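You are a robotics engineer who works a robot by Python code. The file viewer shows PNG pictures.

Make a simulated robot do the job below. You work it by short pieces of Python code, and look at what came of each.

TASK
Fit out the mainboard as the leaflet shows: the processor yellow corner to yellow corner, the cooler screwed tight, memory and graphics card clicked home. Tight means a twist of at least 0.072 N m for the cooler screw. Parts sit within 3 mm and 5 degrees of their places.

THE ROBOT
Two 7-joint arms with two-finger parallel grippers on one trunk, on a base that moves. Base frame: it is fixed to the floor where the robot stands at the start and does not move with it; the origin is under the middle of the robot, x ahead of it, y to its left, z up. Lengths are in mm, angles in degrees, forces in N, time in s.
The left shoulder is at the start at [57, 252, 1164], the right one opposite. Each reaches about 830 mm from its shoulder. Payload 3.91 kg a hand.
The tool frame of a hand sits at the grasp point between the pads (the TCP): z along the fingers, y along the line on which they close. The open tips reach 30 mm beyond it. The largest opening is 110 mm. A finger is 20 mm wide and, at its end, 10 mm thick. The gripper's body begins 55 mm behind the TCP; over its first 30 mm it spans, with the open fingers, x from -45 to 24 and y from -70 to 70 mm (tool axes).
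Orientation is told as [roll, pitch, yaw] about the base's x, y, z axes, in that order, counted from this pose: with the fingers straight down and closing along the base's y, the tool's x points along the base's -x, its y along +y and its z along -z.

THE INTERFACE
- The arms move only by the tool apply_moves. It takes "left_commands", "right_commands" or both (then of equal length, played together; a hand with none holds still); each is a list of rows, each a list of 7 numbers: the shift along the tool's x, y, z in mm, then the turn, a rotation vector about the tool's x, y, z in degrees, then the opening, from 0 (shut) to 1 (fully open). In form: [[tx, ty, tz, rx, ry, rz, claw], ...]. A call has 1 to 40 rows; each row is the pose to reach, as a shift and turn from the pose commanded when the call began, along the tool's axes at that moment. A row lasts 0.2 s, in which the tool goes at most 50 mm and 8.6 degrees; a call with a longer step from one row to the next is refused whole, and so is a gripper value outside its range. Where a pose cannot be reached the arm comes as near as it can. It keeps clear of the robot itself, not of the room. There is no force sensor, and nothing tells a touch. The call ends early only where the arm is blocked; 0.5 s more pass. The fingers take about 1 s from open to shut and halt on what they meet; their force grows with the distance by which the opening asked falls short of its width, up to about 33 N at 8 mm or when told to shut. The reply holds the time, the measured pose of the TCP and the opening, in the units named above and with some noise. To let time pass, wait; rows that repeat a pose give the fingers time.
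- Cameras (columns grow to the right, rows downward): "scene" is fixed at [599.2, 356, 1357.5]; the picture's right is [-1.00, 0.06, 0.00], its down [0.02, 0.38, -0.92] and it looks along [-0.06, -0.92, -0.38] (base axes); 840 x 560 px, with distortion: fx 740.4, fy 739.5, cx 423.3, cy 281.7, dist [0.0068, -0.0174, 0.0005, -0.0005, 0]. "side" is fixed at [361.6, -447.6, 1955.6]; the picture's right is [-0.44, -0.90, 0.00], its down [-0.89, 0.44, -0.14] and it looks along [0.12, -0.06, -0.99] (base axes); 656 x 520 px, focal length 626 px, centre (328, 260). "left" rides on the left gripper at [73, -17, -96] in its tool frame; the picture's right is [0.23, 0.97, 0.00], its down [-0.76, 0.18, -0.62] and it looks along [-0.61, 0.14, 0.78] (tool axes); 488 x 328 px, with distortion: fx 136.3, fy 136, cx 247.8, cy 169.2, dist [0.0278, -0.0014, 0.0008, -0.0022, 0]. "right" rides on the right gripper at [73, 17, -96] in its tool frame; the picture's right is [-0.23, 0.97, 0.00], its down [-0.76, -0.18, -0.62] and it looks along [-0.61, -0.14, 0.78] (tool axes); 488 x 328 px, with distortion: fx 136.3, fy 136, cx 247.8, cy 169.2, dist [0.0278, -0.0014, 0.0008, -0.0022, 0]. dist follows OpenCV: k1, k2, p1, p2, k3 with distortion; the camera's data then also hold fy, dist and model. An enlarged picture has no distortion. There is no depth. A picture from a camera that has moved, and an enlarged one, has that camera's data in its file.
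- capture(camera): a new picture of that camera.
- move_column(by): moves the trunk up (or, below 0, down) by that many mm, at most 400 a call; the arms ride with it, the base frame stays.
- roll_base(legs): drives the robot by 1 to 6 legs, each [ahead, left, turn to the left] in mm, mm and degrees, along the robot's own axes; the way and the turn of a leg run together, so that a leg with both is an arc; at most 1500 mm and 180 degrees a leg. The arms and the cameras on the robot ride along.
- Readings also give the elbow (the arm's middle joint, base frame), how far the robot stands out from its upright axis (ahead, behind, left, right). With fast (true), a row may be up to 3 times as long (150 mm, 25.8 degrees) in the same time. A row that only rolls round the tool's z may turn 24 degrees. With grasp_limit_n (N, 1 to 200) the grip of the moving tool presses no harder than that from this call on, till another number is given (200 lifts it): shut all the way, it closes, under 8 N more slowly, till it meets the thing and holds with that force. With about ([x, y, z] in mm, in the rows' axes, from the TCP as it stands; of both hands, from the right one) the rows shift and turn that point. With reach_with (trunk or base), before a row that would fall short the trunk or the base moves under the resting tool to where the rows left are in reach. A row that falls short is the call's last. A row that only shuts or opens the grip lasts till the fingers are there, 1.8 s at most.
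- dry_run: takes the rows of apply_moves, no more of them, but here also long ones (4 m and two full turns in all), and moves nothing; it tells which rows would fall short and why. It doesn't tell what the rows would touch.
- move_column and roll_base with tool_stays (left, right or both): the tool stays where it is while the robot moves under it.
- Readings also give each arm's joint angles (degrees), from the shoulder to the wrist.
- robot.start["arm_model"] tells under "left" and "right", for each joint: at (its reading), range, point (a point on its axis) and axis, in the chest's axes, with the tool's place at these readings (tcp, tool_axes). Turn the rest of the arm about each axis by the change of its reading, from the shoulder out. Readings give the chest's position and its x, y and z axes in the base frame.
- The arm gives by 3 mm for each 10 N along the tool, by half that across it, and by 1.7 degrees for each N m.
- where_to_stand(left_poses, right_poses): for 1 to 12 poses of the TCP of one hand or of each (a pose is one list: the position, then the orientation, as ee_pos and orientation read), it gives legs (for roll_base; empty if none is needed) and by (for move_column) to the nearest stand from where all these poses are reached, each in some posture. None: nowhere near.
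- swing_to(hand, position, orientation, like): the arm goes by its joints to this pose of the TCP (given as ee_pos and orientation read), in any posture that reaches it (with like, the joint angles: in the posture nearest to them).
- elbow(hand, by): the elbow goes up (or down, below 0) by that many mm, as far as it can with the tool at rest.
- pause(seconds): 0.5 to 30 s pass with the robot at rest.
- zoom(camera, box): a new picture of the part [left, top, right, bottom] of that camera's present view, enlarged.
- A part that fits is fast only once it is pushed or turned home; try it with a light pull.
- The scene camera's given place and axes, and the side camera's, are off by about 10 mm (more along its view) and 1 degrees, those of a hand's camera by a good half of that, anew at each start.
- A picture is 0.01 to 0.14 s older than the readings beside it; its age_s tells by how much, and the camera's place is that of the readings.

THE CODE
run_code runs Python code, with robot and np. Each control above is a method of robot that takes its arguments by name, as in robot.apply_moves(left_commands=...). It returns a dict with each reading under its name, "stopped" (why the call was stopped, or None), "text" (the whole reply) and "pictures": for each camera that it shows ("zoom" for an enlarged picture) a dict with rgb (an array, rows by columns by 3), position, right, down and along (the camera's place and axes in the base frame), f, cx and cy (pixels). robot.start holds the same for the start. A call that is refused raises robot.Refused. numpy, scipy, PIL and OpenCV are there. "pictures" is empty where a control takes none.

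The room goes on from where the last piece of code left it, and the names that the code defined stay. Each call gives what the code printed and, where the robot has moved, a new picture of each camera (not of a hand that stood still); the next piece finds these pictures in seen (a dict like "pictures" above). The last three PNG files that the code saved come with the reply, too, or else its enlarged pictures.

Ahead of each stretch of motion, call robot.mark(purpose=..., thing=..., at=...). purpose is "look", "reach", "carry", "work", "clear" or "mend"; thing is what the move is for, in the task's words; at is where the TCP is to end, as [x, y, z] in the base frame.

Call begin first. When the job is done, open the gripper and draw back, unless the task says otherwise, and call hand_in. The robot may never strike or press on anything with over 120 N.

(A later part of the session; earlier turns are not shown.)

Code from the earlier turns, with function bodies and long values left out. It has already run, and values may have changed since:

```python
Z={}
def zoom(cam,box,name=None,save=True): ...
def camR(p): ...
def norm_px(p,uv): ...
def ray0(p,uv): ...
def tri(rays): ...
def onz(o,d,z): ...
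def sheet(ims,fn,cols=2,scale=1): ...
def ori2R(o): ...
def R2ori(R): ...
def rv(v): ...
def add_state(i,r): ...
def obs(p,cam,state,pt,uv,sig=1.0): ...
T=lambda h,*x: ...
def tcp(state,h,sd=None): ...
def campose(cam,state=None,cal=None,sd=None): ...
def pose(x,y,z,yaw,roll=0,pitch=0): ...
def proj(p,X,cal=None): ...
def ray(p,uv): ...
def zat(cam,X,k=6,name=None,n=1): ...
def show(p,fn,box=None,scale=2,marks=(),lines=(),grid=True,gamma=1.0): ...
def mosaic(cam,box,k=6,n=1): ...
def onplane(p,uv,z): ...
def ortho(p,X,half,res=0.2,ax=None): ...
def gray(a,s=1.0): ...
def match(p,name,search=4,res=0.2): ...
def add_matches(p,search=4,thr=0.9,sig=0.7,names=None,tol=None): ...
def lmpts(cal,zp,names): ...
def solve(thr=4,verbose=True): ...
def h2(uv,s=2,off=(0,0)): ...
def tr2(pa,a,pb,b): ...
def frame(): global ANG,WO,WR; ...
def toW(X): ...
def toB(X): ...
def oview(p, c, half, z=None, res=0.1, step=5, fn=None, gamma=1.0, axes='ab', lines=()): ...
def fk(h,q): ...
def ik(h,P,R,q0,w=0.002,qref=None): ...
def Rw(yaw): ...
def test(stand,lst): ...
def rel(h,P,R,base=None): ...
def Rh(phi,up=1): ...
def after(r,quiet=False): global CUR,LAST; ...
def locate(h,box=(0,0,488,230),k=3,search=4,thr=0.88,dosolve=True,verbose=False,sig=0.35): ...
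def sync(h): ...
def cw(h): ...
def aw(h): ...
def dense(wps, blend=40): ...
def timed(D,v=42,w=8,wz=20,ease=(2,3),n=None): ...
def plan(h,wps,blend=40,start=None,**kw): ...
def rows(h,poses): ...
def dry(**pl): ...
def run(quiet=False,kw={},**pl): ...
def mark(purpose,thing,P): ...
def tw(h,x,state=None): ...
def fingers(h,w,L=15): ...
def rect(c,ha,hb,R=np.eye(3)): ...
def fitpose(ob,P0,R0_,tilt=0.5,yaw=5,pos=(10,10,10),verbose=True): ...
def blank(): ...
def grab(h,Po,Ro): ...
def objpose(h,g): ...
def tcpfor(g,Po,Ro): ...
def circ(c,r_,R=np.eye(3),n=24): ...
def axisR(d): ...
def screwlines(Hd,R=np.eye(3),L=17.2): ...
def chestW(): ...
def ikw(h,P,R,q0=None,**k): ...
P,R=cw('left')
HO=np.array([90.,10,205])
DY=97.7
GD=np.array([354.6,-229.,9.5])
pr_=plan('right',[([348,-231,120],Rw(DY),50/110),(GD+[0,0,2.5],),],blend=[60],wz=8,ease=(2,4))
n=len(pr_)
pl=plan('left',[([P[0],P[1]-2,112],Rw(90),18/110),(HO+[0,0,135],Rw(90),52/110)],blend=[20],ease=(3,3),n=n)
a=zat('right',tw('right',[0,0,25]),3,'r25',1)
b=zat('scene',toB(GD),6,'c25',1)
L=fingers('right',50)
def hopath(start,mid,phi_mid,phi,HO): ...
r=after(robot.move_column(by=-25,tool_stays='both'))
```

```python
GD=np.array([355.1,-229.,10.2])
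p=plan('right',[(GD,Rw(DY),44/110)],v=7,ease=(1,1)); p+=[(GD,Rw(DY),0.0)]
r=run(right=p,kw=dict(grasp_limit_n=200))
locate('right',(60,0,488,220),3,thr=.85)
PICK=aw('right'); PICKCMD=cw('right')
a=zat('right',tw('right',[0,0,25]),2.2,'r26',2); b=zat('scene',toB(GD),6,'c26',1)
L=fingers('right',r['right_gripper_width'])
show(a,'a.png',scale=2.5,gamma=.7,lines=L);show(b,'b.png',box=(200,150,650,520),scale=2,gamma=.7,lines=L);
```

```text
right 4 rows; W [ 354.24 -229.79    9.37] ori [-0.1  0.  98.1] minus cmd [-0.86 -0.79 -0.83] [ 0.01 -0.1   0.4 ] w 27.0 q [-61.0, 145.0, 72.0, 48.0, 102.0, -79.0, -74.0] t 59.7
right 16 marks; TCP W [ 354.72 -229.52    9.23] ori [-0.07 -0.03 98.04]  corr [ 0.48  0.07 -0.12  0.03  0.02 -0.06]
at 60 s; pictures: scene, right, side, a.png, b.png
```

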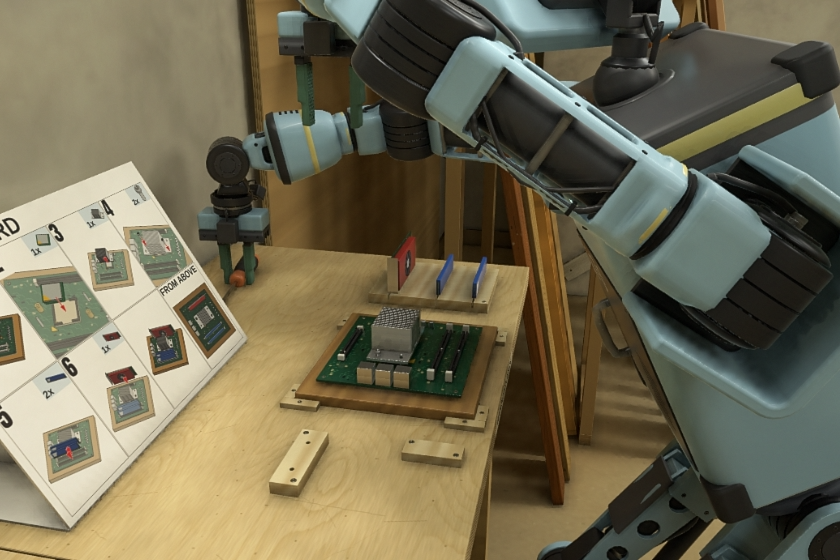

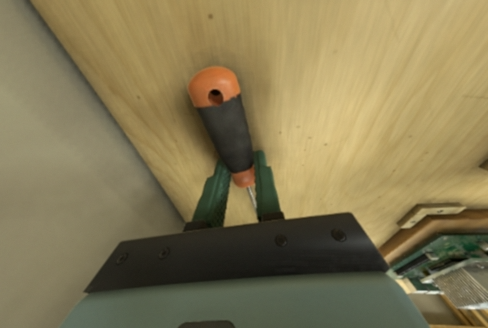

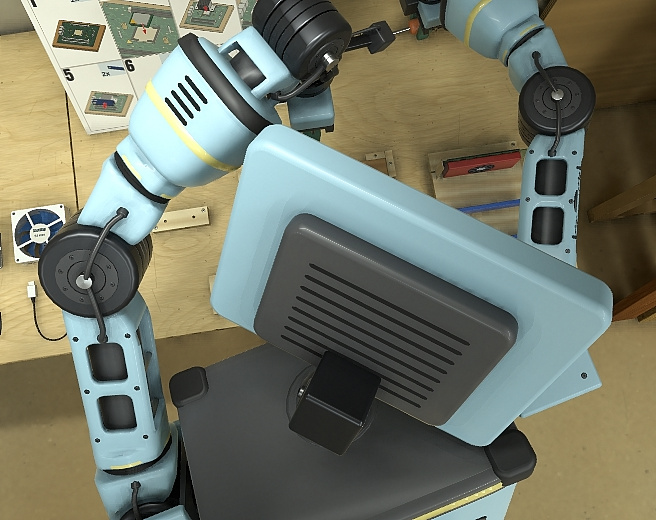

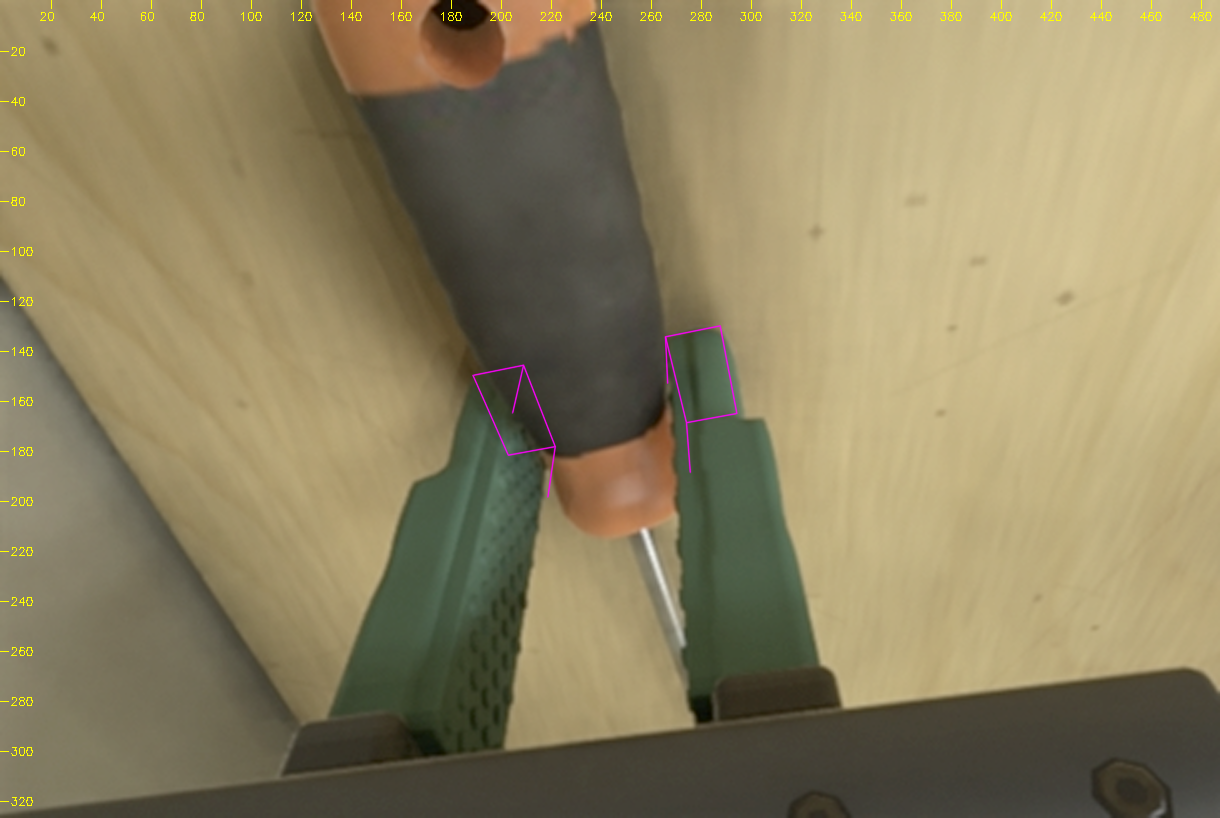

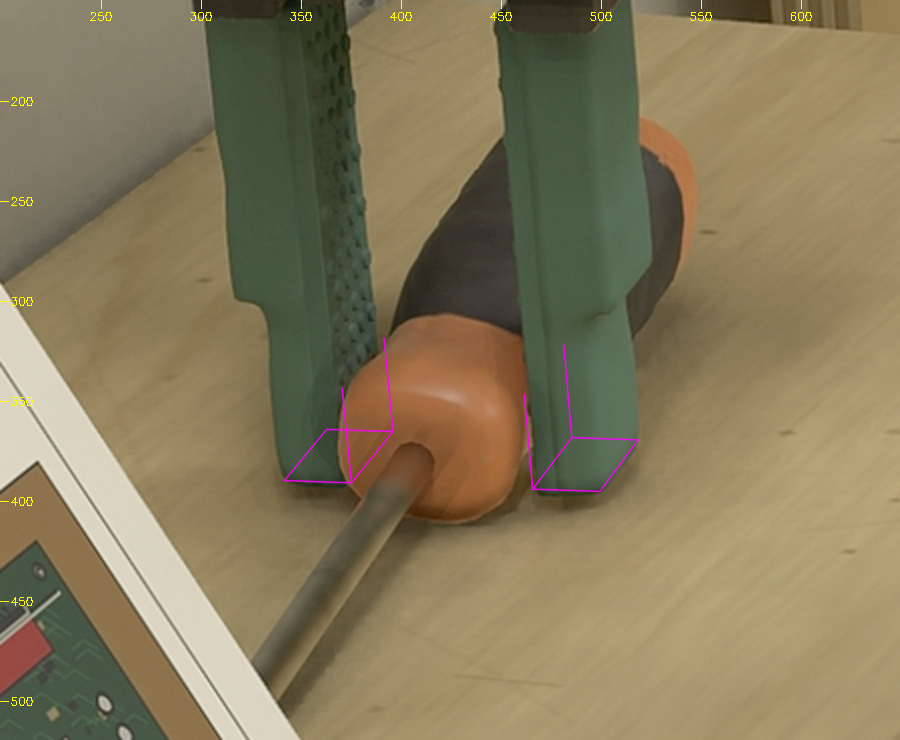

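```python
sync('right')
tip0=np.array([338.6,-107.8,-18.8]); end0=np.array([366.5,-312.,-7.8]); ax=(end0-tip0)/np.linalg.norm(end0-tip0); DL=np.linalg.norm(end0-tip0); print(DL)
yv=np.cross([0,0,1],ax);yv/=np.linalg.norm(yv); Rd0=np.c_[np.cross(yv,ax),yv,ax]
GDR=grab('right',tip0,Rd0); print(GDR)
Rh90=Rh(90); Ro=Rh90@GDR[1]; Ro=axisR(Ro[:,2]).T@Ro
Ph,Rhh=tcpfor(GDR,np.array([90,10,80.]),Ro); print(Ph,Rhh)
P,R=cw('right')
p=plan('right',[(P+[-12,-5,95],),((215,-160,195),Rh(45)),(Ph,Rhh)],blend=[50,80],wz=8,ease=(3,4))
for P_,R_,g in p[::2]:
    t=P_+R_@GDR[0]; print(np.round(P_),'tip',np.round(t),'end',np.round(t+R_@GDR[1][:,2]*DL),'cam',np.round(P_+R_@[80,25,-90]),'wrist',np.round(P_-190*R_[:,2]))
print(len(p));dry(right=p);blank()
```

```text
206.3905278834278
(array([-122.76,   -1.03,   28.08]), array([[ 0.05,  0.  ,  1.  ],
       [ 0.  , -1.  ,  0.  ],
       [ 1.  ,  0.  , -0.05]]))
[ 90.48 -11.44 204.1 ] [[-0.    1.    0.  ]
 [ 0.05  0.    1.  ]
 [ 1.    0.   -0.05]]
[ 353. -230.   19.] tip [ 337. -108.   -9.] end [ 365. -313.    2.] cam [ 340. -313.  109.] wrist [ 353. -230.  209.]
[ 347. -232.   70.] tip [ 330. -111.   42.] end [ 359. -315.   53.] cam [ 333. -315.  160.] wrist [ 346. -232.  260.]
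[ 330. -227.  113.] tip [ 300. -111.   74.] end [ 358. -307.  105.] cam [ 314. -307.  205.] wrist [ 295. -219.  300.]
[ 316. -219.  123.] tip [ 275. -113.   70.] end [ 358. -293.  126.] cam [ 296. -296.  217.] wrist [ 245. -209.  299.]
[ 302. -211.  133.] tip [ 254. -117.   65.] end [ 355. -275.  150.] cam [ 278. -286.  227.] wrist [ 197. -206.  291.]
[ 288. -203.  143.] tip [ 239. -122.   59.] end [ 347. -255.  174.] cam [ 259. -276.  237.] wrist [ 155. -210.  278.]
[ 274. -195.  153.] tip [ 229. -129.   55.] end [ 334. -234.  199.] cam [ 241. -268.  246.] wrist [ 120. -220.  261.]
[ 260. -186.  163.] tip [ 225. -135.   54.] end [ 316. -212.  222.] cam [ 223. -260.  253.] wrist [  95. -235.  243.]
[ 246. -178.  173.] tip [ 224. -139.   55.] end [ 293. -190.  243.] cam [ 205. -254.  260.] wrist [  80. -253.  225.]
[ 232. -170.  183.] tip [ 227. -141.   60.] end [ 266. -170.  261.] cam [ 188. -248.  267.] wrist [  74. -272.  209.]
[ 211. -151.  191.] tip [ 219. -128.   68.] end [ 230. -141.  274.] cam [ 171. -234.  273.] wrist [  75. -284.  200.]
[ 176. -113.  198.] tip [189. -91.  74.] end [186. -98. 281.] cam [ 152. -202.  279.] wrist [  78. -276.  201.]
[134. -63. 201.] tip [140. -40.  77.] end [138. -43. 284.] cam [ 134. -153.  284.] wrist [  83. -246.  208.]
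[103. -27. 203.] tip [105.  -5.  79.] end [104.  -6. 286.] cam [ 121. -115.  288.] wrist [  88. -216.  212.]
[ 90. -11. 204.] tip [90. 10. 80.] end [ 90.  10. 286.] cam [115. -97. 289.] wrist [  90. -201.  214.]
29
dry: every row is in reach
at 60 s; pictures: scene, side, z.png
```

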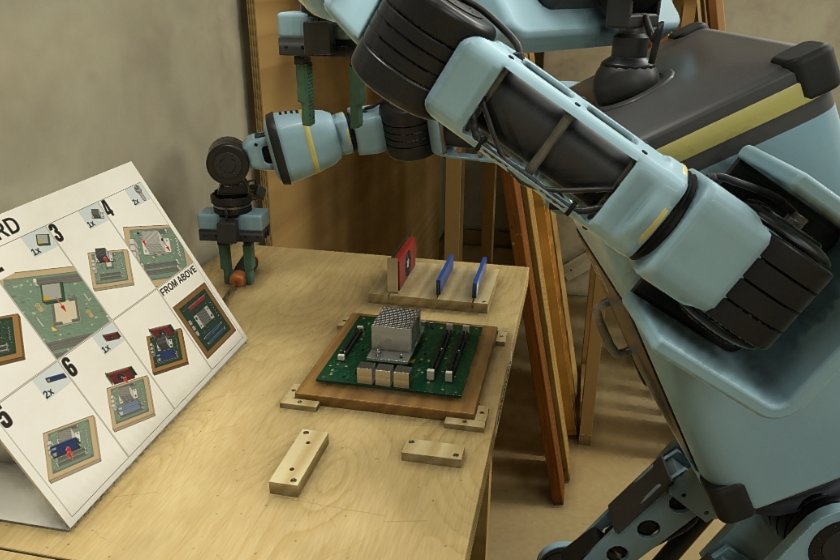

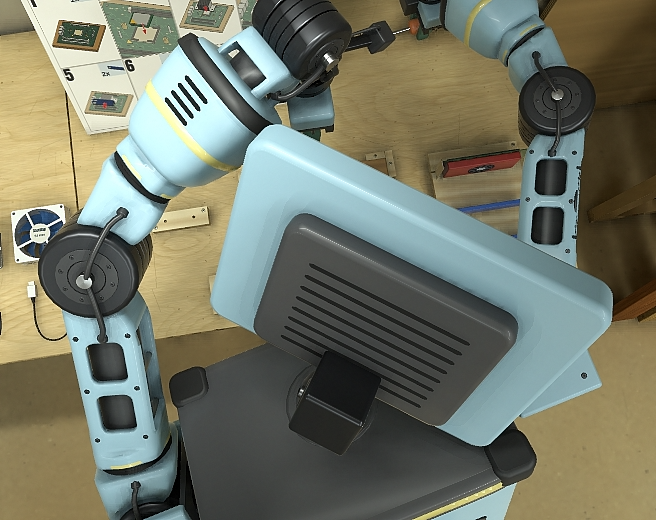

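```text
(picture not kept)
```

```python
mark('carry','screwdriver',Ph)
PATH_HO=p
r=run(right=p[:23]); el=toW(r['right_elbow']); print('elbow',el)
if el[2]>170 and not r['stopped'] and 'short' not in r['text']:
    r=run(right=p[23:]+[p[-1]]); print('elbow',toW(r['right_elbow']))
```

```text
right 23 rows; W [ 175.29 -110.34  195.85] ori [  -7.6    89.   -128.69] minus cmd [-0.9   3.15 -1.78] [0.14 0.17 0.01] w 26.9 q [-64.0, 99.0, 80.0, 128.0, -89.0, -7.0, -7.0] t 65.0
elbow [-101.15 -519.13  246.85]
right 7 rows; W [ 90.08  -9.4  203.85] ori [  7.2   87.1  -82.99] minus cmd [-0.4   2.05 -0.25] [ 0.21 -0.1  -0.19] w 26.9 q [-36.0, 118.0, 50.0, 126.0, -138.0, -24.0, 45.0] t 66.8
elbow [ -31.98 -464.17  316.65]
at 67 s; pictures: scene, right, side
```

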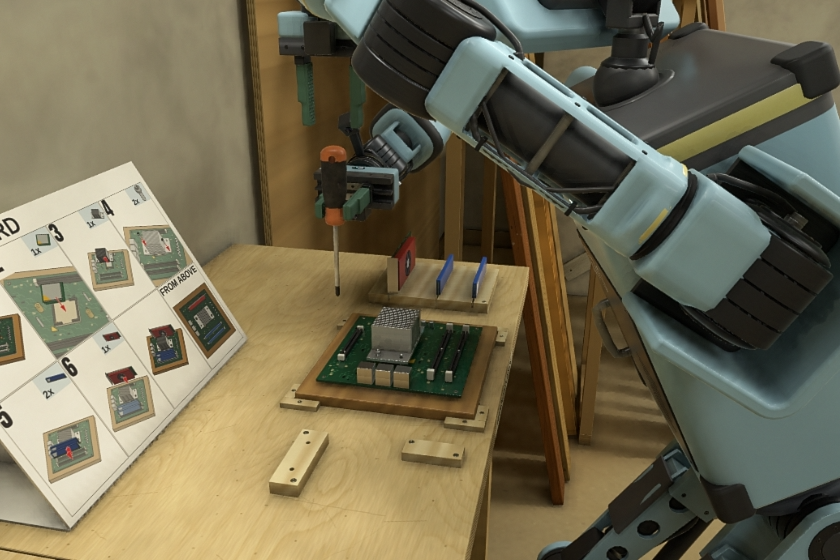

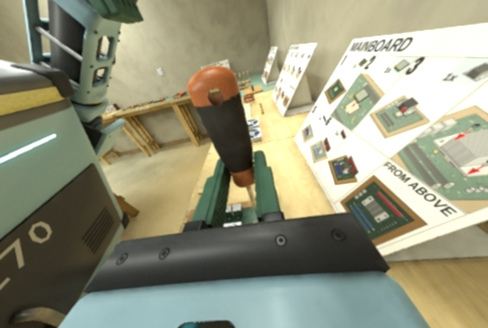

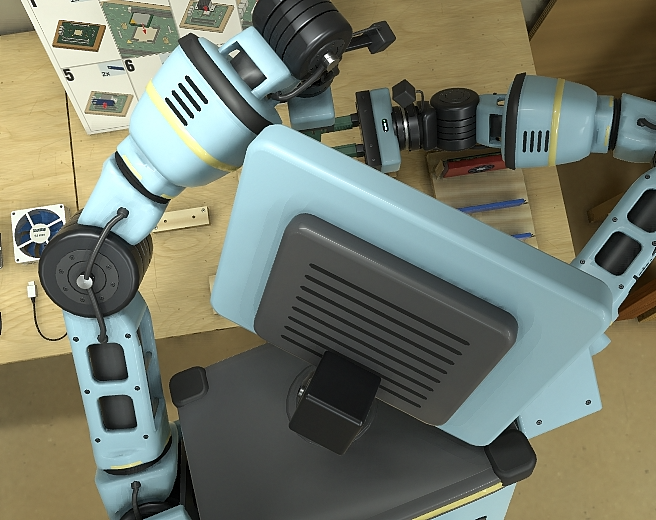

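```python
locate('left',(120,0,400,200),4,thr=.85)
To,Ro=objpose('right',GDR); print(To,Ro[:,2],aw('right')[0])
def drvlines(To,Ro):
    return [toB([To,To+Ro[:,2]*DL])]+[circ(To+Ro[:,2]*z,r_,Ro) for z,r_ in((16,3),(103,3),(109,13.5),(147,16),(197,16))]
a=zat('left',toB(To+[0,0,170]),3,'l27',2)
b1=zat('scene',toB(To+[0,0,160]),6,'c27a',2);b2=zat('scene',toB(To+[0,0,50]),6,'c27b',2)
L=drvlines(To,Ro)
show(a,'a.png',scale=2.5,gamma=.7,lines=L+fingers('left',52))
sheet([show(b1,None,box=(280,0,560,564),scale=2,gamma=.7,lines=L),show(b2,None,box=(280,0,560,564),scale=2,gamma=.7,lines=L)],'b.png')
```

```text
left 28 marks; TCP W [ 88.93   9.01 339.92] ori [-0.12 -0.01 89.78]  corr [ 0.62 -0.02 -0.12 -0.   -0.02 -0.03]
[89.91 12.51 79.82] [-0. -0.  1.] [ 90.09  -9.38 203.85]
at 67 s; pictures: a.png, b.png
```

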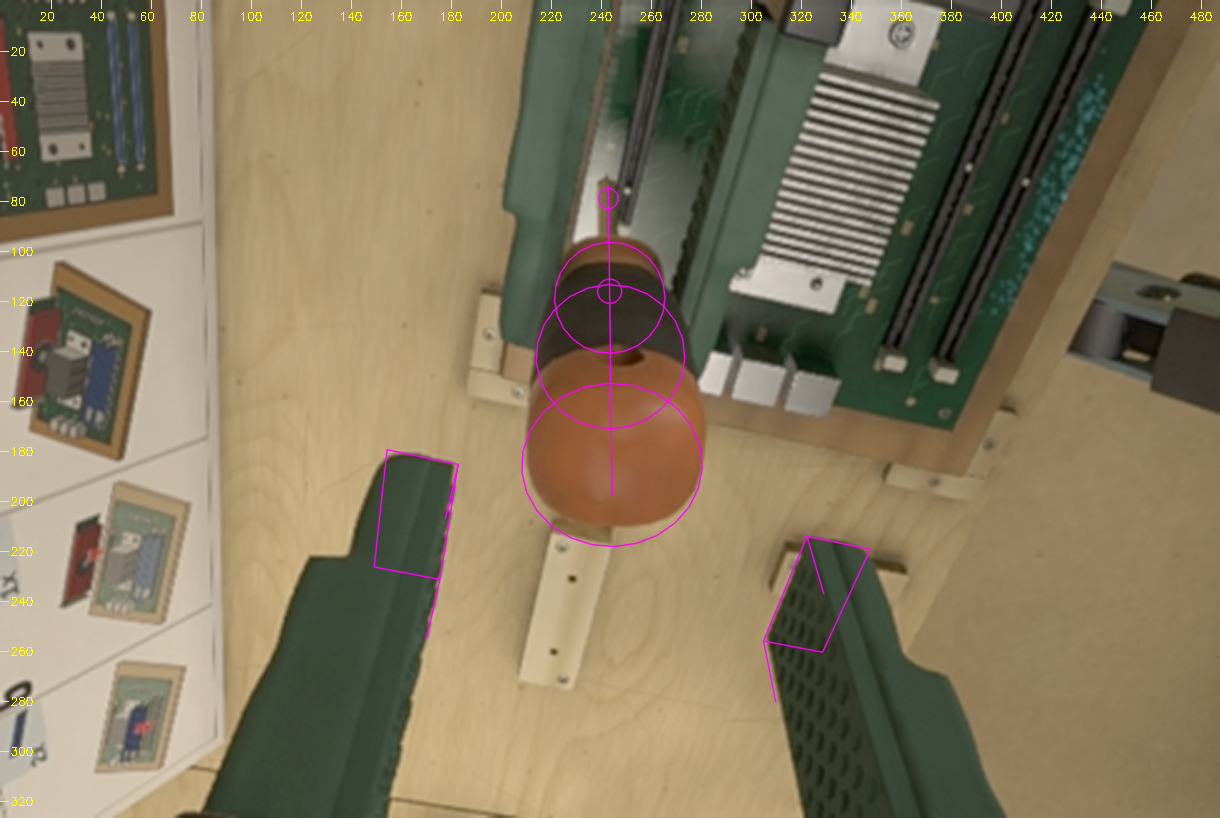

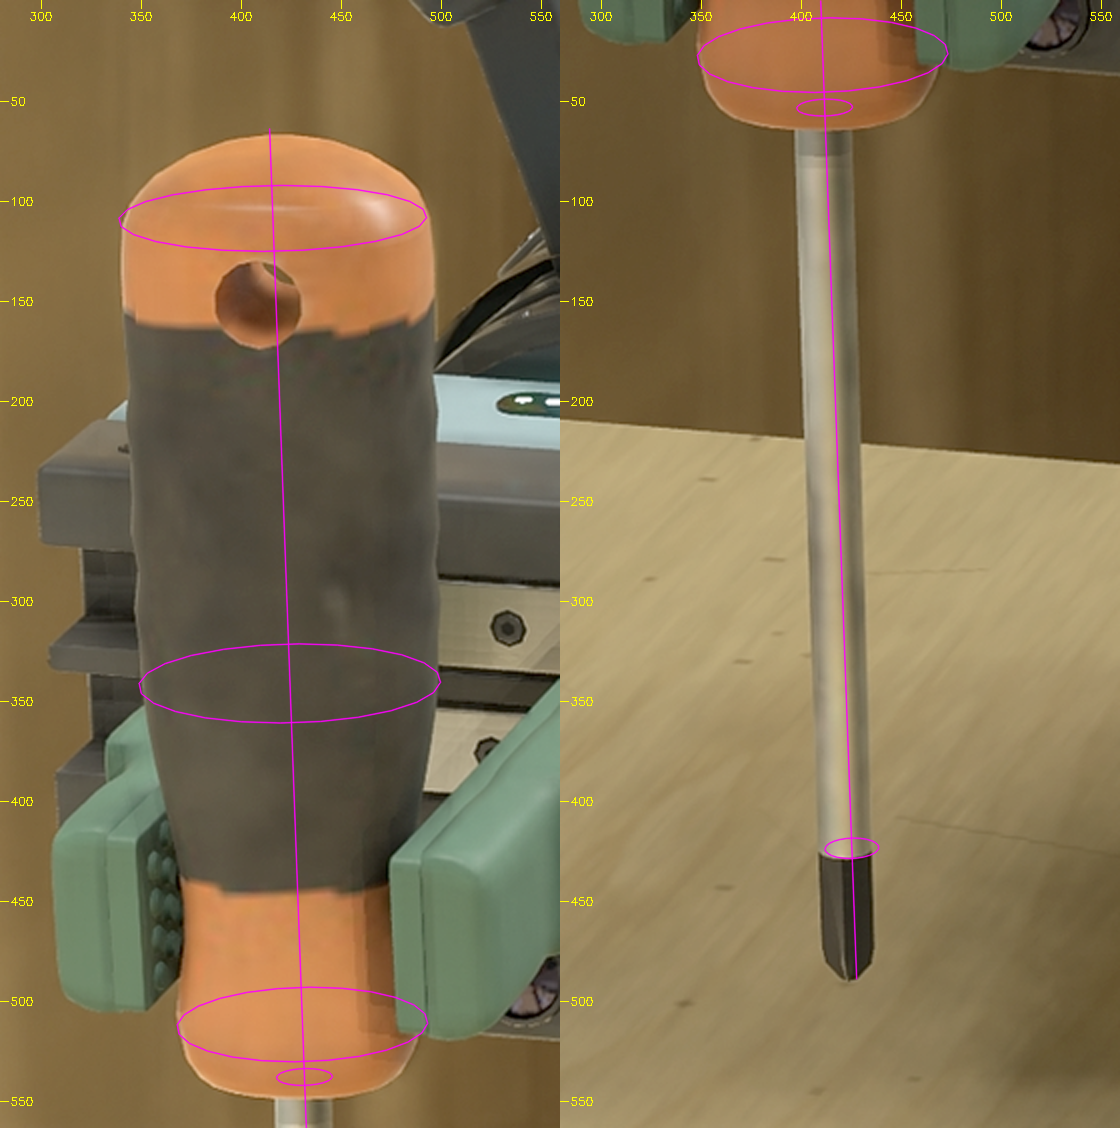

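```python
A=Z['l27']
a6=zat('left',toB(To+[0,0,110]),6,'l27b',3)
prof=[(103,8),(105,11.5),(109,13.3),(113,13.4),(119,12.6),(127,12.8),(135,14.3),(147,15.6),(160,15.8),(175,15.9),(190,16.2),(196,15.8),(200,13.8),(203,10.8),(205,7),(206.3,2)]
def drv2(To,Ro): return [circ(To+Ro[:,2]*z,r_,Ro) for z,r_ in [(0,.6),(4,3),(16,3),(103,3)]+prof]
X,e=tr2(A,h2((607,181),2.5),Z['c27b'],h2((291,978),2,(280,0)));print(toW(X),e)
T1=toW(X); E1=To+Ro[:,2]*DL+[-0.4,-2,0]
Rx=axisR(E1-T1)@rv([0,0,90])
L=drv2(T1,Rx)
sheet([show(a6,None,box=(150,40,340,328),scale=4,gamma=.7,lines=L),show(Z['c27a'],None,box=(290,0,560,564),scale=2,gamma=.7,lines=L)],'a.png');print(Rx[:,2])
```

```text
[90.64 11.47 79.4 ] [np.float64(0.22255118791612205), np.float64(0.22255118791617365)]
[-0.01 -0.01  1.  ]
at 67 s; pictures: a.png
```

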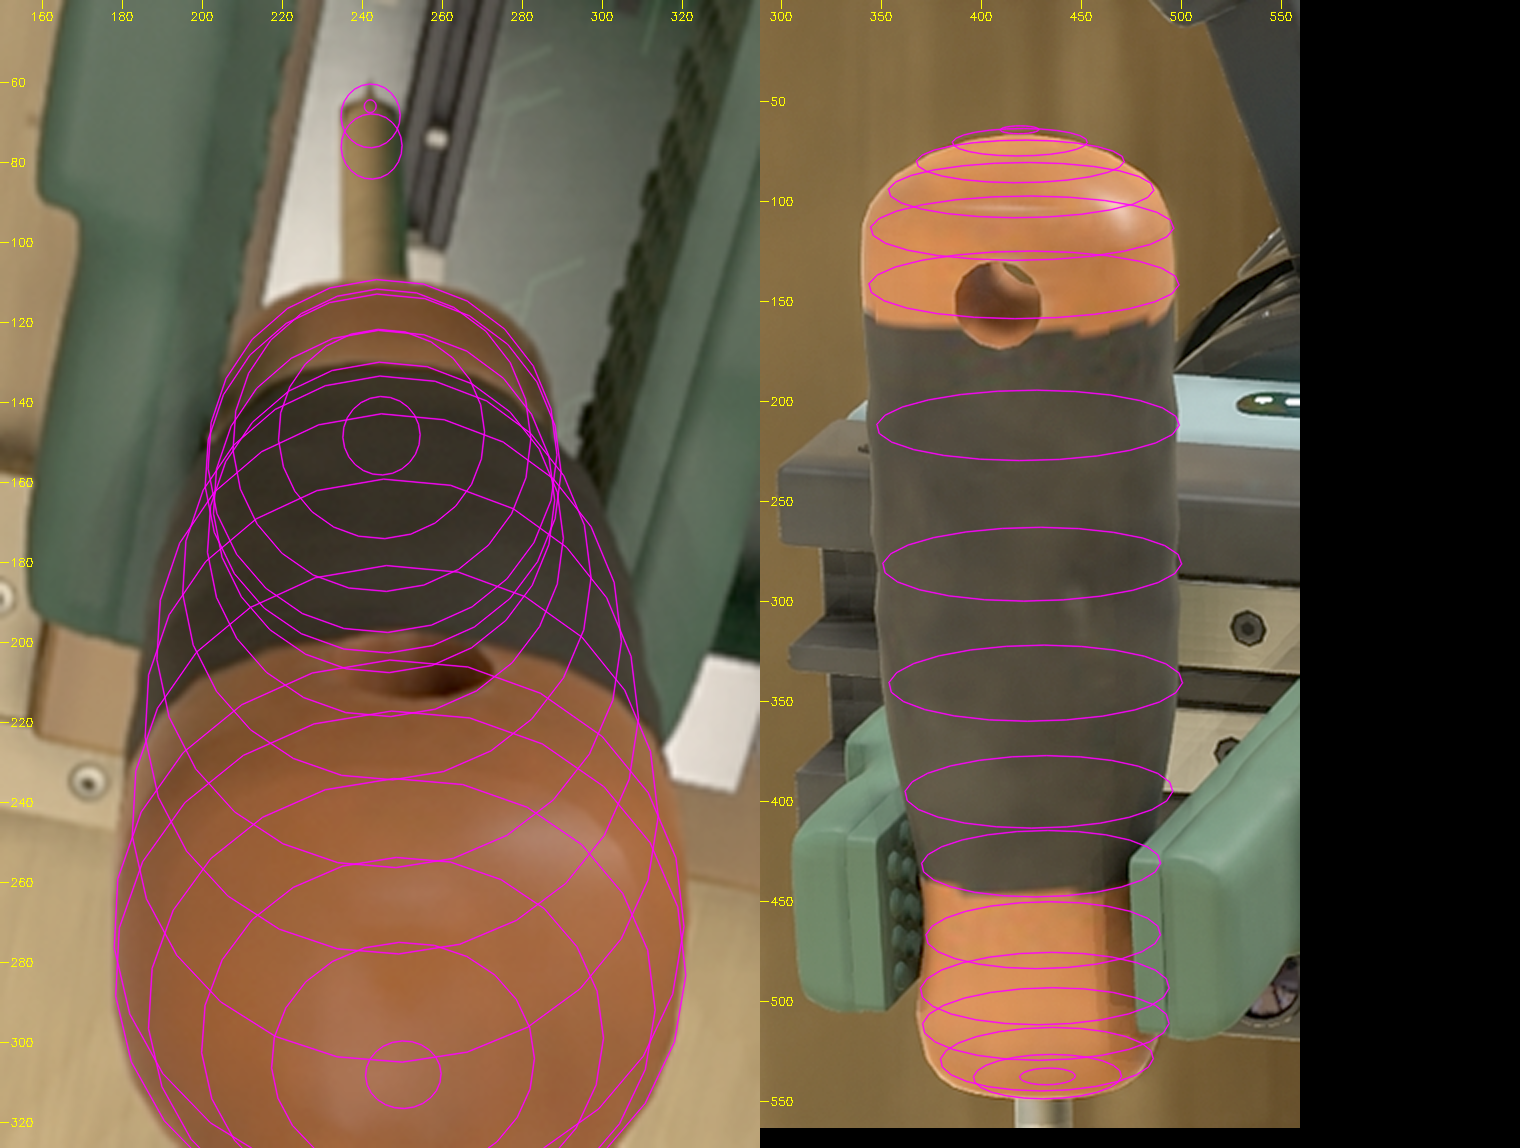

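```python
sync('left')
E1=np.array([89.7,10.5,285.3]); Rx=axisR(E1-T1)
GL=T1+Rx[:,2]*175+[0.2,0,0]; RL=Rx@Rw(90)
p=plan('left',[(GL+Rx[:,2]*60,RL,50/110),(GL,)],blend=[10],v=25,ease=(1,3));p+=[p[-1]]
mark('reach','screwdriver',GL)
r=run(left=p)
locate('left',(120,0,400,200),4,thr=.85);print(GL)
a=zat('left',toB(T1+[0,0,120]),3,'l28',1); b=zat('scene',toB(T1+[0,0,160]),6,'c28',1)
L=drv2(T1,Rx)[::2]+fingers('left',50)
sheet([show(a,None,box=(100,0,400,328),scale=3,gamma=.7,lines=L),show(b,None,box=(220,0,620,564),scale=1.75,gamma=.7,lines=L)],'a.png')
```

```text
left 7 rows; W [ 91.66  11.25 253.35] ori [-0.   -0.3  90.21] minus cmd [ 1.61  0.6  -1.05] [0.03 0.26 0.21] w 50.7 q [141.0, -5.0, -87.0, 72.0, -67.0, 98.0, -23.0] t 68.4
left 16 marks; TCP W [ 90.8   11.2  254.26] ori [-0.05 -0.29 90.09]  corr [-0.81  0.22  0.91 -0.02 -0.04 -0.12]
[ 90.04  10.65 254.4 ]
at 68 s; pictures: scene, left, side, a.png
```

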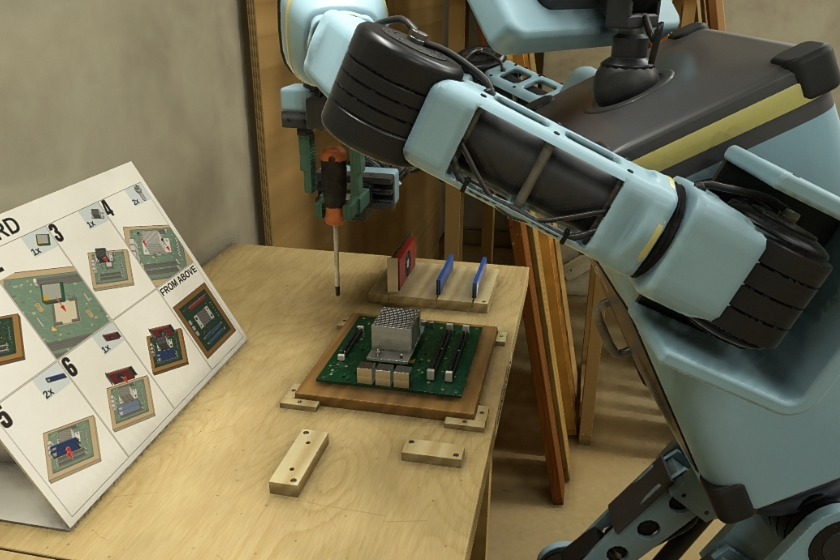

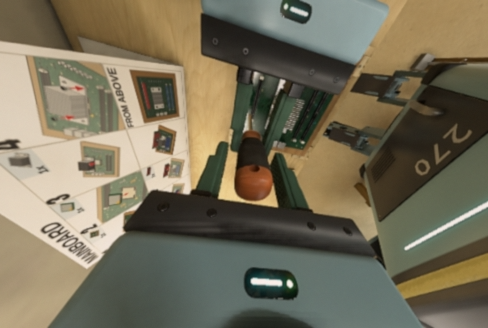

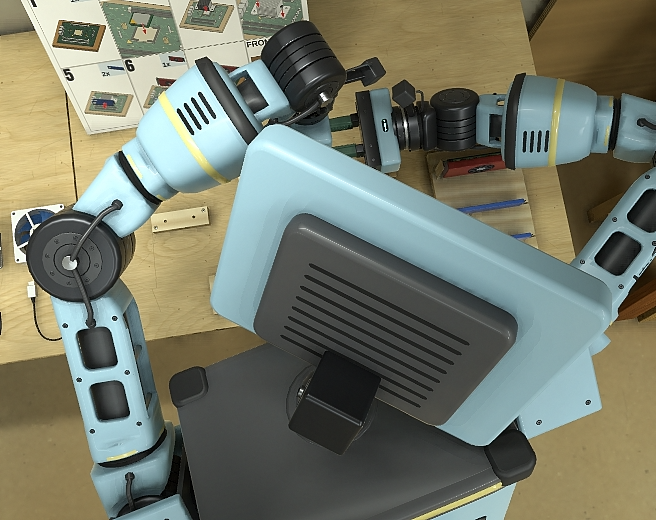

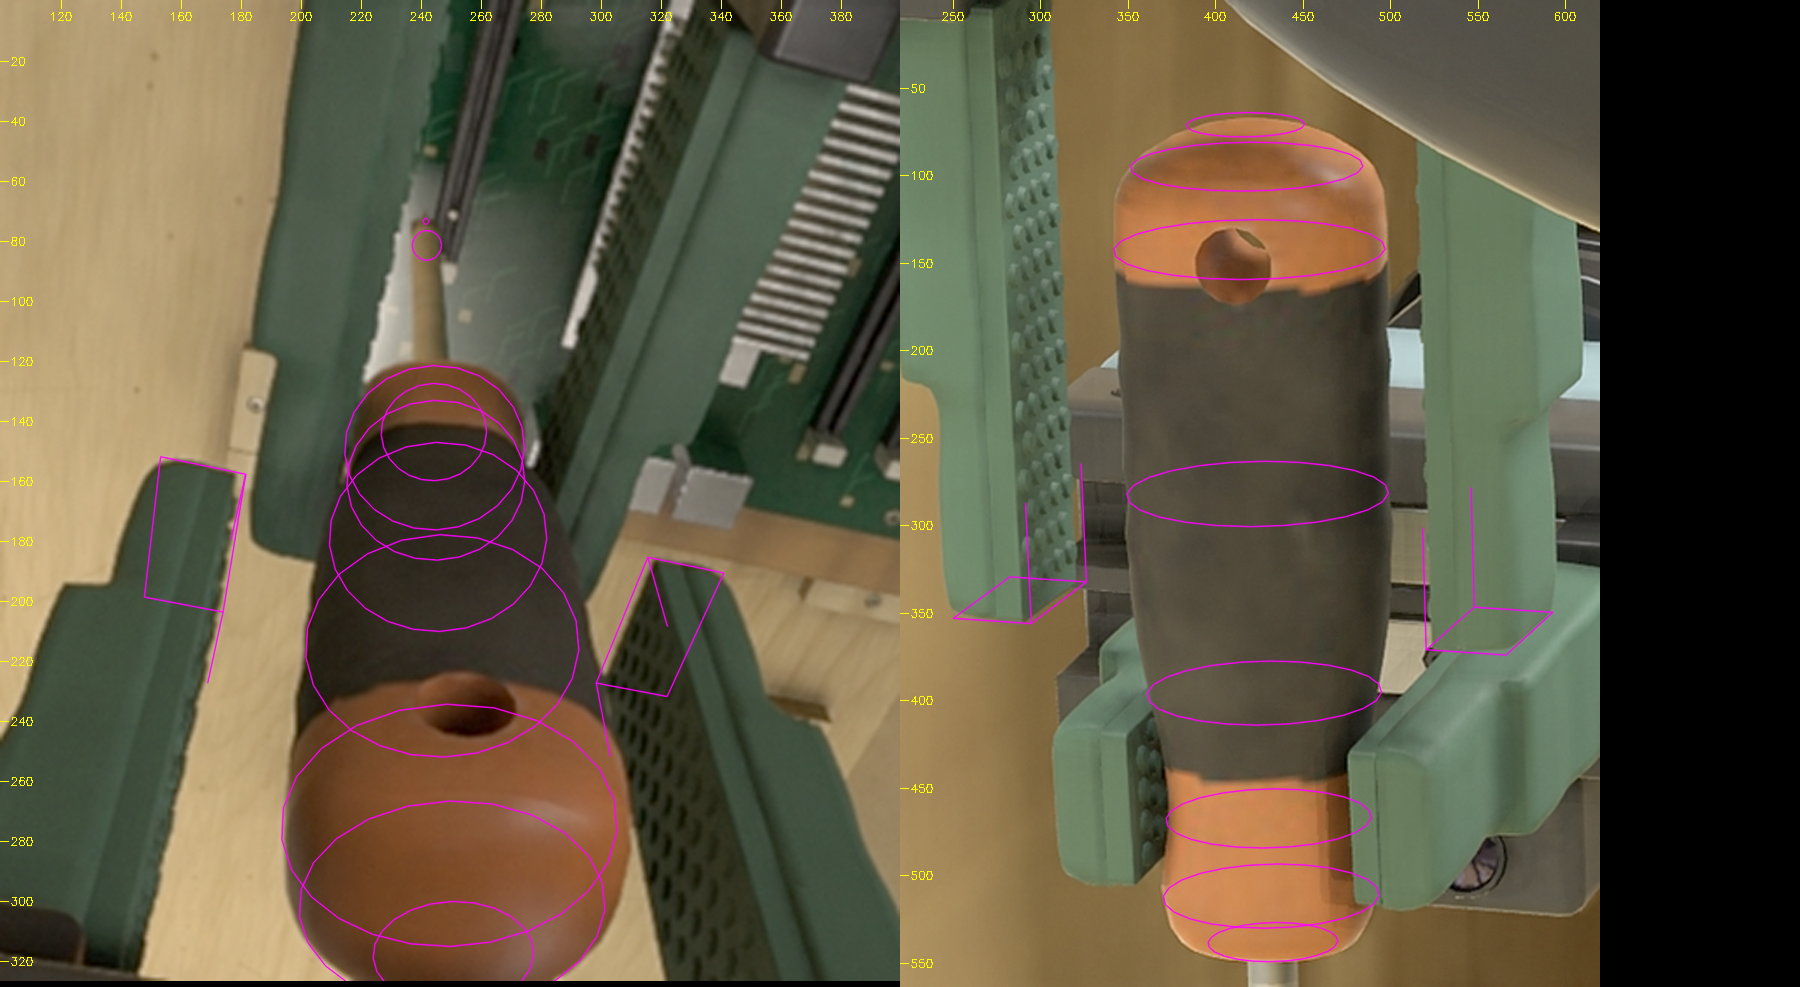

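```python
P,R=cw('left'); P=P+[-0.5,-0.6,0]
r=run(left=[(P,R,44/110),(P,R,0.0)],kw=dict(grasp_limit_n=200))
assert 27<r['left_gripper_width']<35
HO_L=cw('left'); HO_R=cw('right')
P,R=cw('right')
PARK=np.array([30.,-190,192])
p=[(P,R,50/110)]+plan('right',[(P+[0,-75,-3],R,55/110),(PARK,Rh(90),70/110)],start=(P,R,50/110),blend=[25],ease=(2,3))
dry(right=p)
mark('clear','screwdriver',PARK)
r=run(right=p); print(toW(r['right_elbow']),r['left_gripper_width'])
locate('left',(120,0,400,200),4,thr=.85)
a=zat('left',toB(T1+[0,0,60]),6,'l29',3); b=zat('scene',toB(T1+[0,0,160]),6,'c29a',1); b2=zat('scene',toB(T1+[0,0,50]),6,'c29b',2)
L=drv2(T1,Rx)[:5]
sheet([show(a,None,box=(150,40,340,328),scale=4,gamma=.7,lines=L),show(b2,None,box=(330,0,520,564),scale=2,gamma=.7,lines=L),show(b,None,box=(280,0,560,564),scale=2,gamma=.7,lines=drv2(T1,Rx)[::2])],'a.png',3)
```

```text
left 2 rows; W [ 90.25  11.64 254.95] ori [ 0.   -0.3  90.21] minus cmd [0.73 1.6  0.55] [0.03 0.26 0.21] w 33.0 q [141.0, -5.0, -87.0, 72.0, -67.0, 98.0, -23.0] t 69.4
dry: every row is in reach
code68:11: UserWarning: Gimbal lock detected. Setting third angle to zero since it is not possible to uniquely determine all angles.
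  r=run(right=p); print(toW(r['right_elbow']),r['left_gripper_width'])
right 9 rows; W [  30.59 -186.17  191.65] ori [90.39 90.    0.  ] minus cmd [ 0.59  3.83 -0.35] [-0.   -0.   -0.39] w 69.9 q [35.0, 112.0, -36.0, 130.0, -151.0, -56.0, 47.0] t 72.2
[-177.25 -530.23  364.85] 33.0
left 25 marks; TCP W [ 89.78  11.51 254.14] ori [-0.06 -0.28 90.11]  corr [-0.67 -0.26 -0.61 -0.04 -0.05 -0.09]
at 72 s; pictures: scene, right, left, side
```

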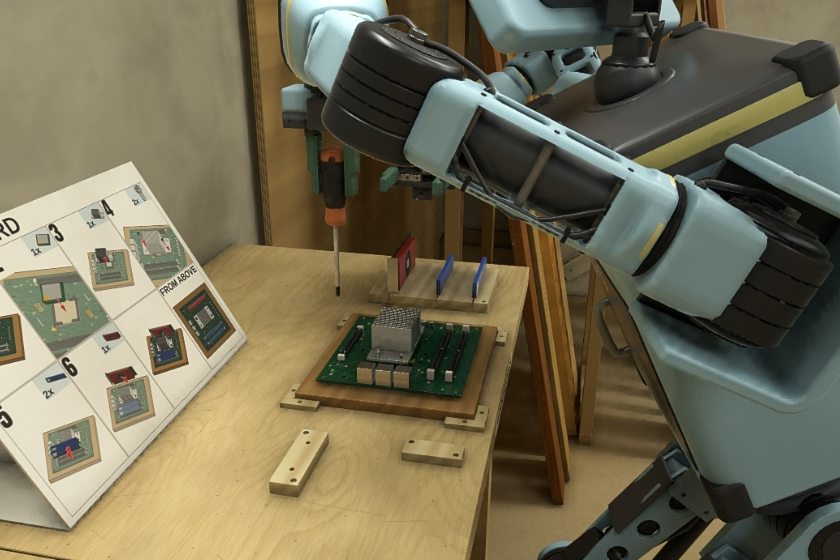

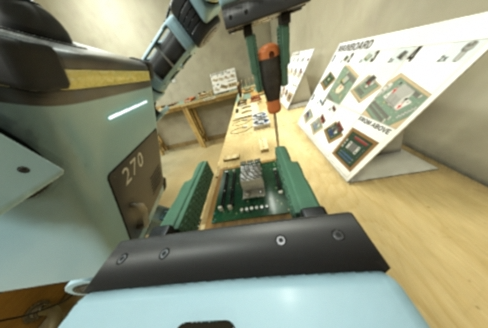

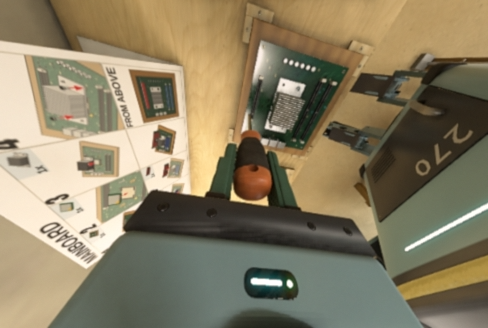

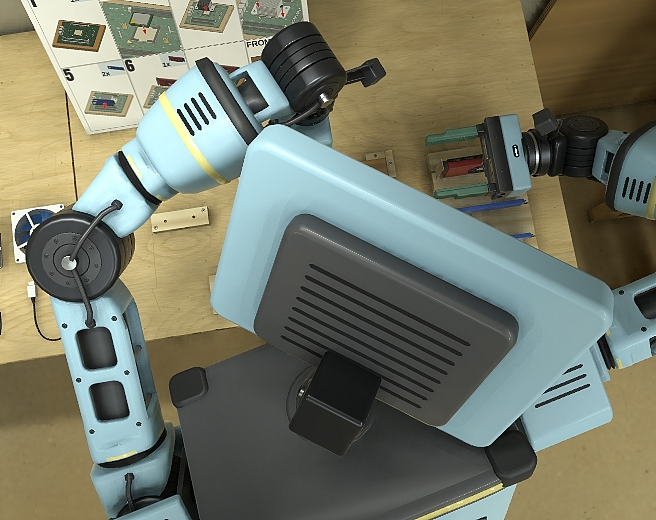

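View /workdir/runs/start0/a.png

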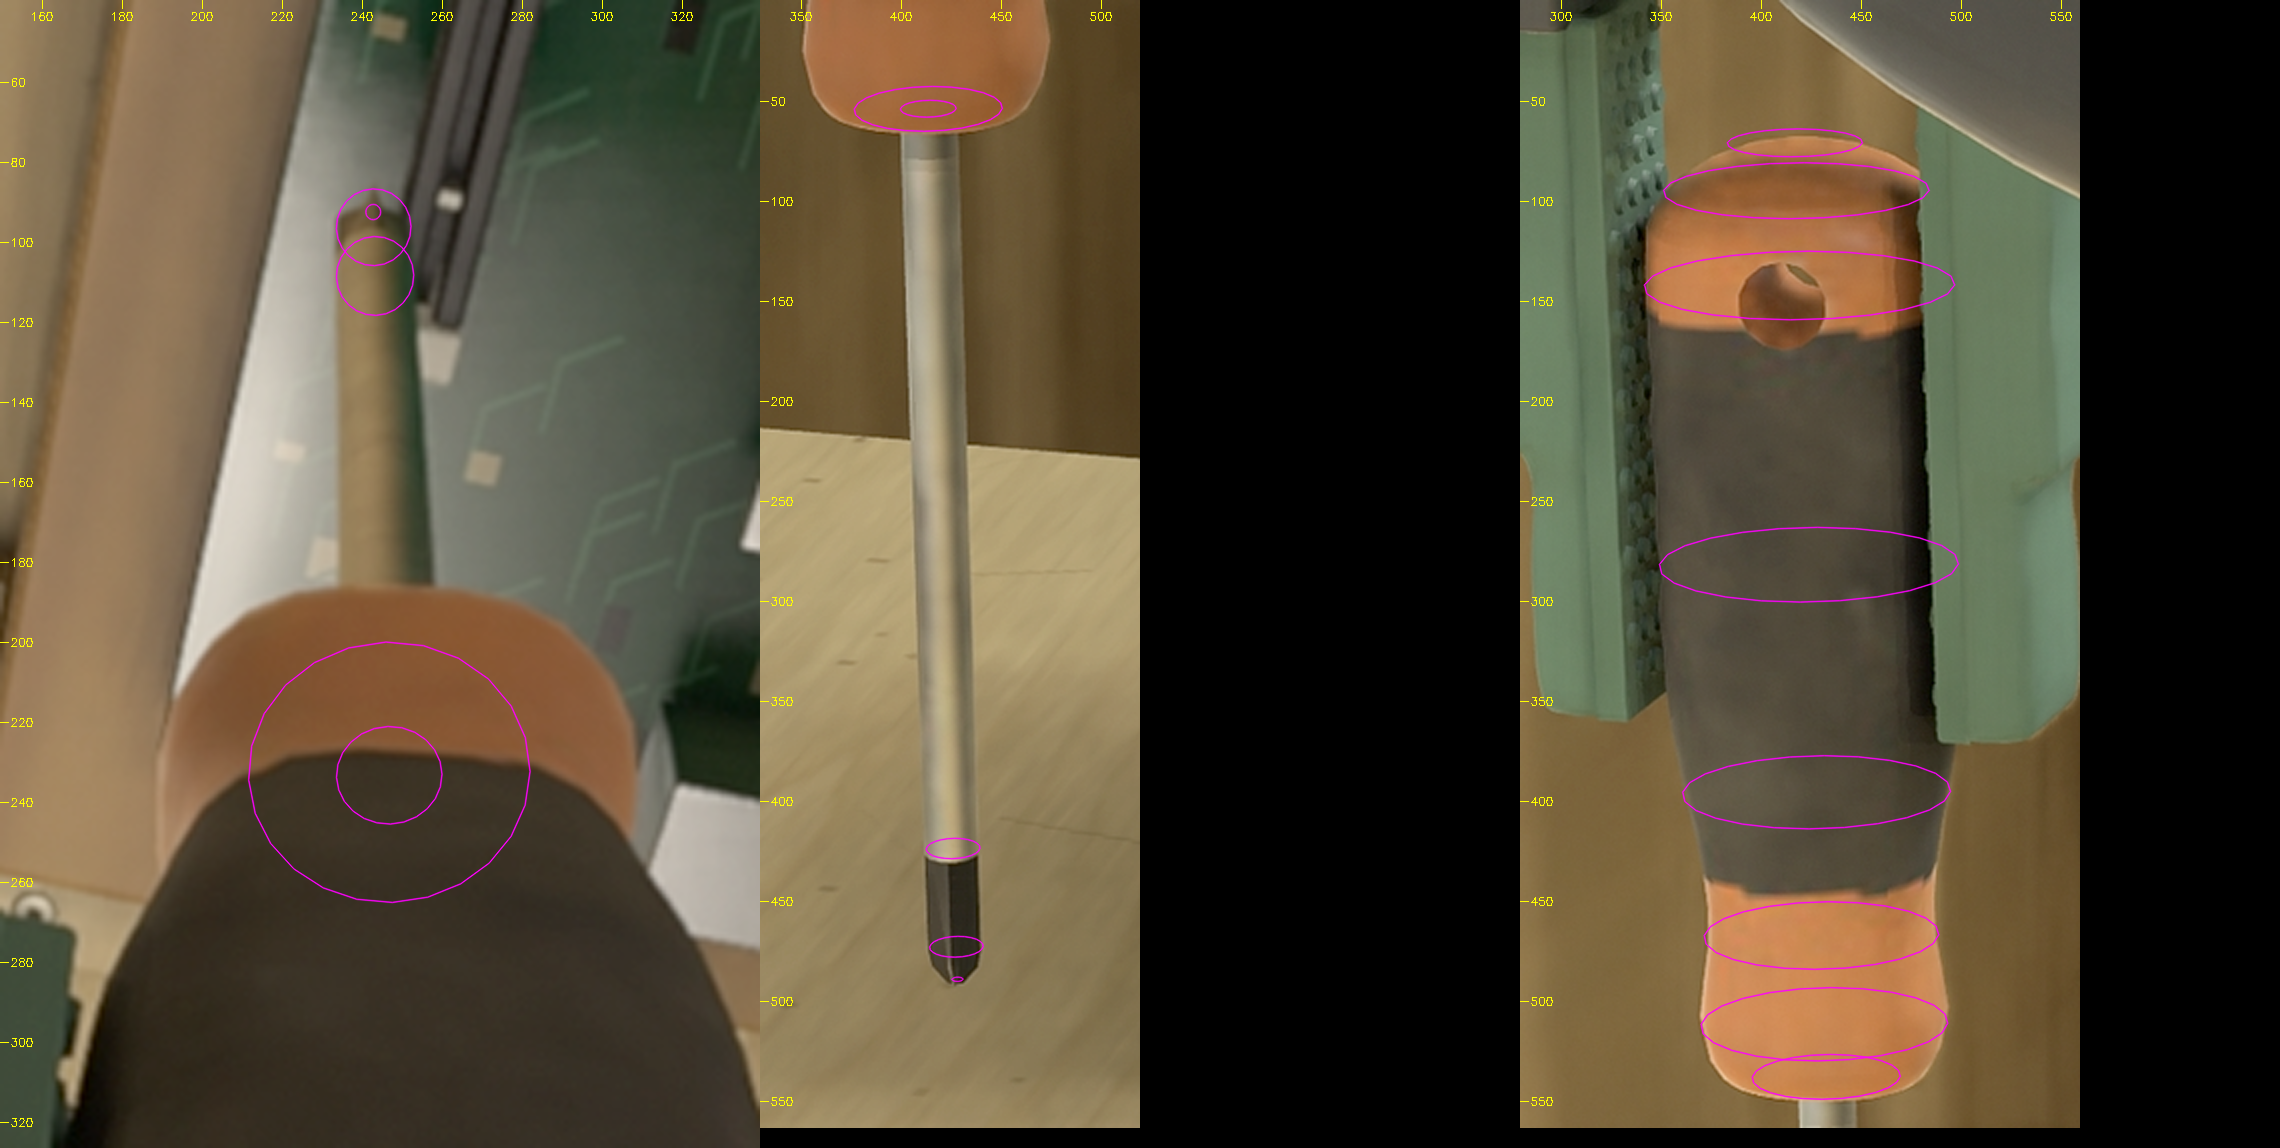

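```python
import warnings; warnings.filterwarnings('ignore')
X,e=tr2(Z['l29'],h2((374,213),4,(150,40)),Z['c29b'],h2((955-760,983),2,(330,0)));print(toW(X),e)
TIP=grab('left',toW(X),np.eye(3))[0];print('tip in tool',TIP)
locate('right',(170,100,330,230),6,thr=.8)
SA=np.array([27.05,44.8,21.3]);SB=np.array([-2.95,-44.78,21.3])
ims=[]
for cam,S in (('left',SA),('scene',SA),('left',SB),('right',SB)):
    p_=zat(cam,toB(S),6,None,4); ims.append(oview(p_,S,8,res=.035,step=2,gamma=.8))
sheet(ims,'a.png',2)
```

```text
[90.64 11.73 79.  ] [np.float64(0.1642739478970981), np.float64(0.16427394789698416)]
tip in tool [  0.62  -0.67 175.14]
right 34 marks; TCP W [  30.96 -187.49  191.45] ori [ 70.27  89.88 -20.16]  corr [-0.03 -1.27 -0.02 -0.07 -0.09 -0.02]
at 72 s; pictures: a.png
```

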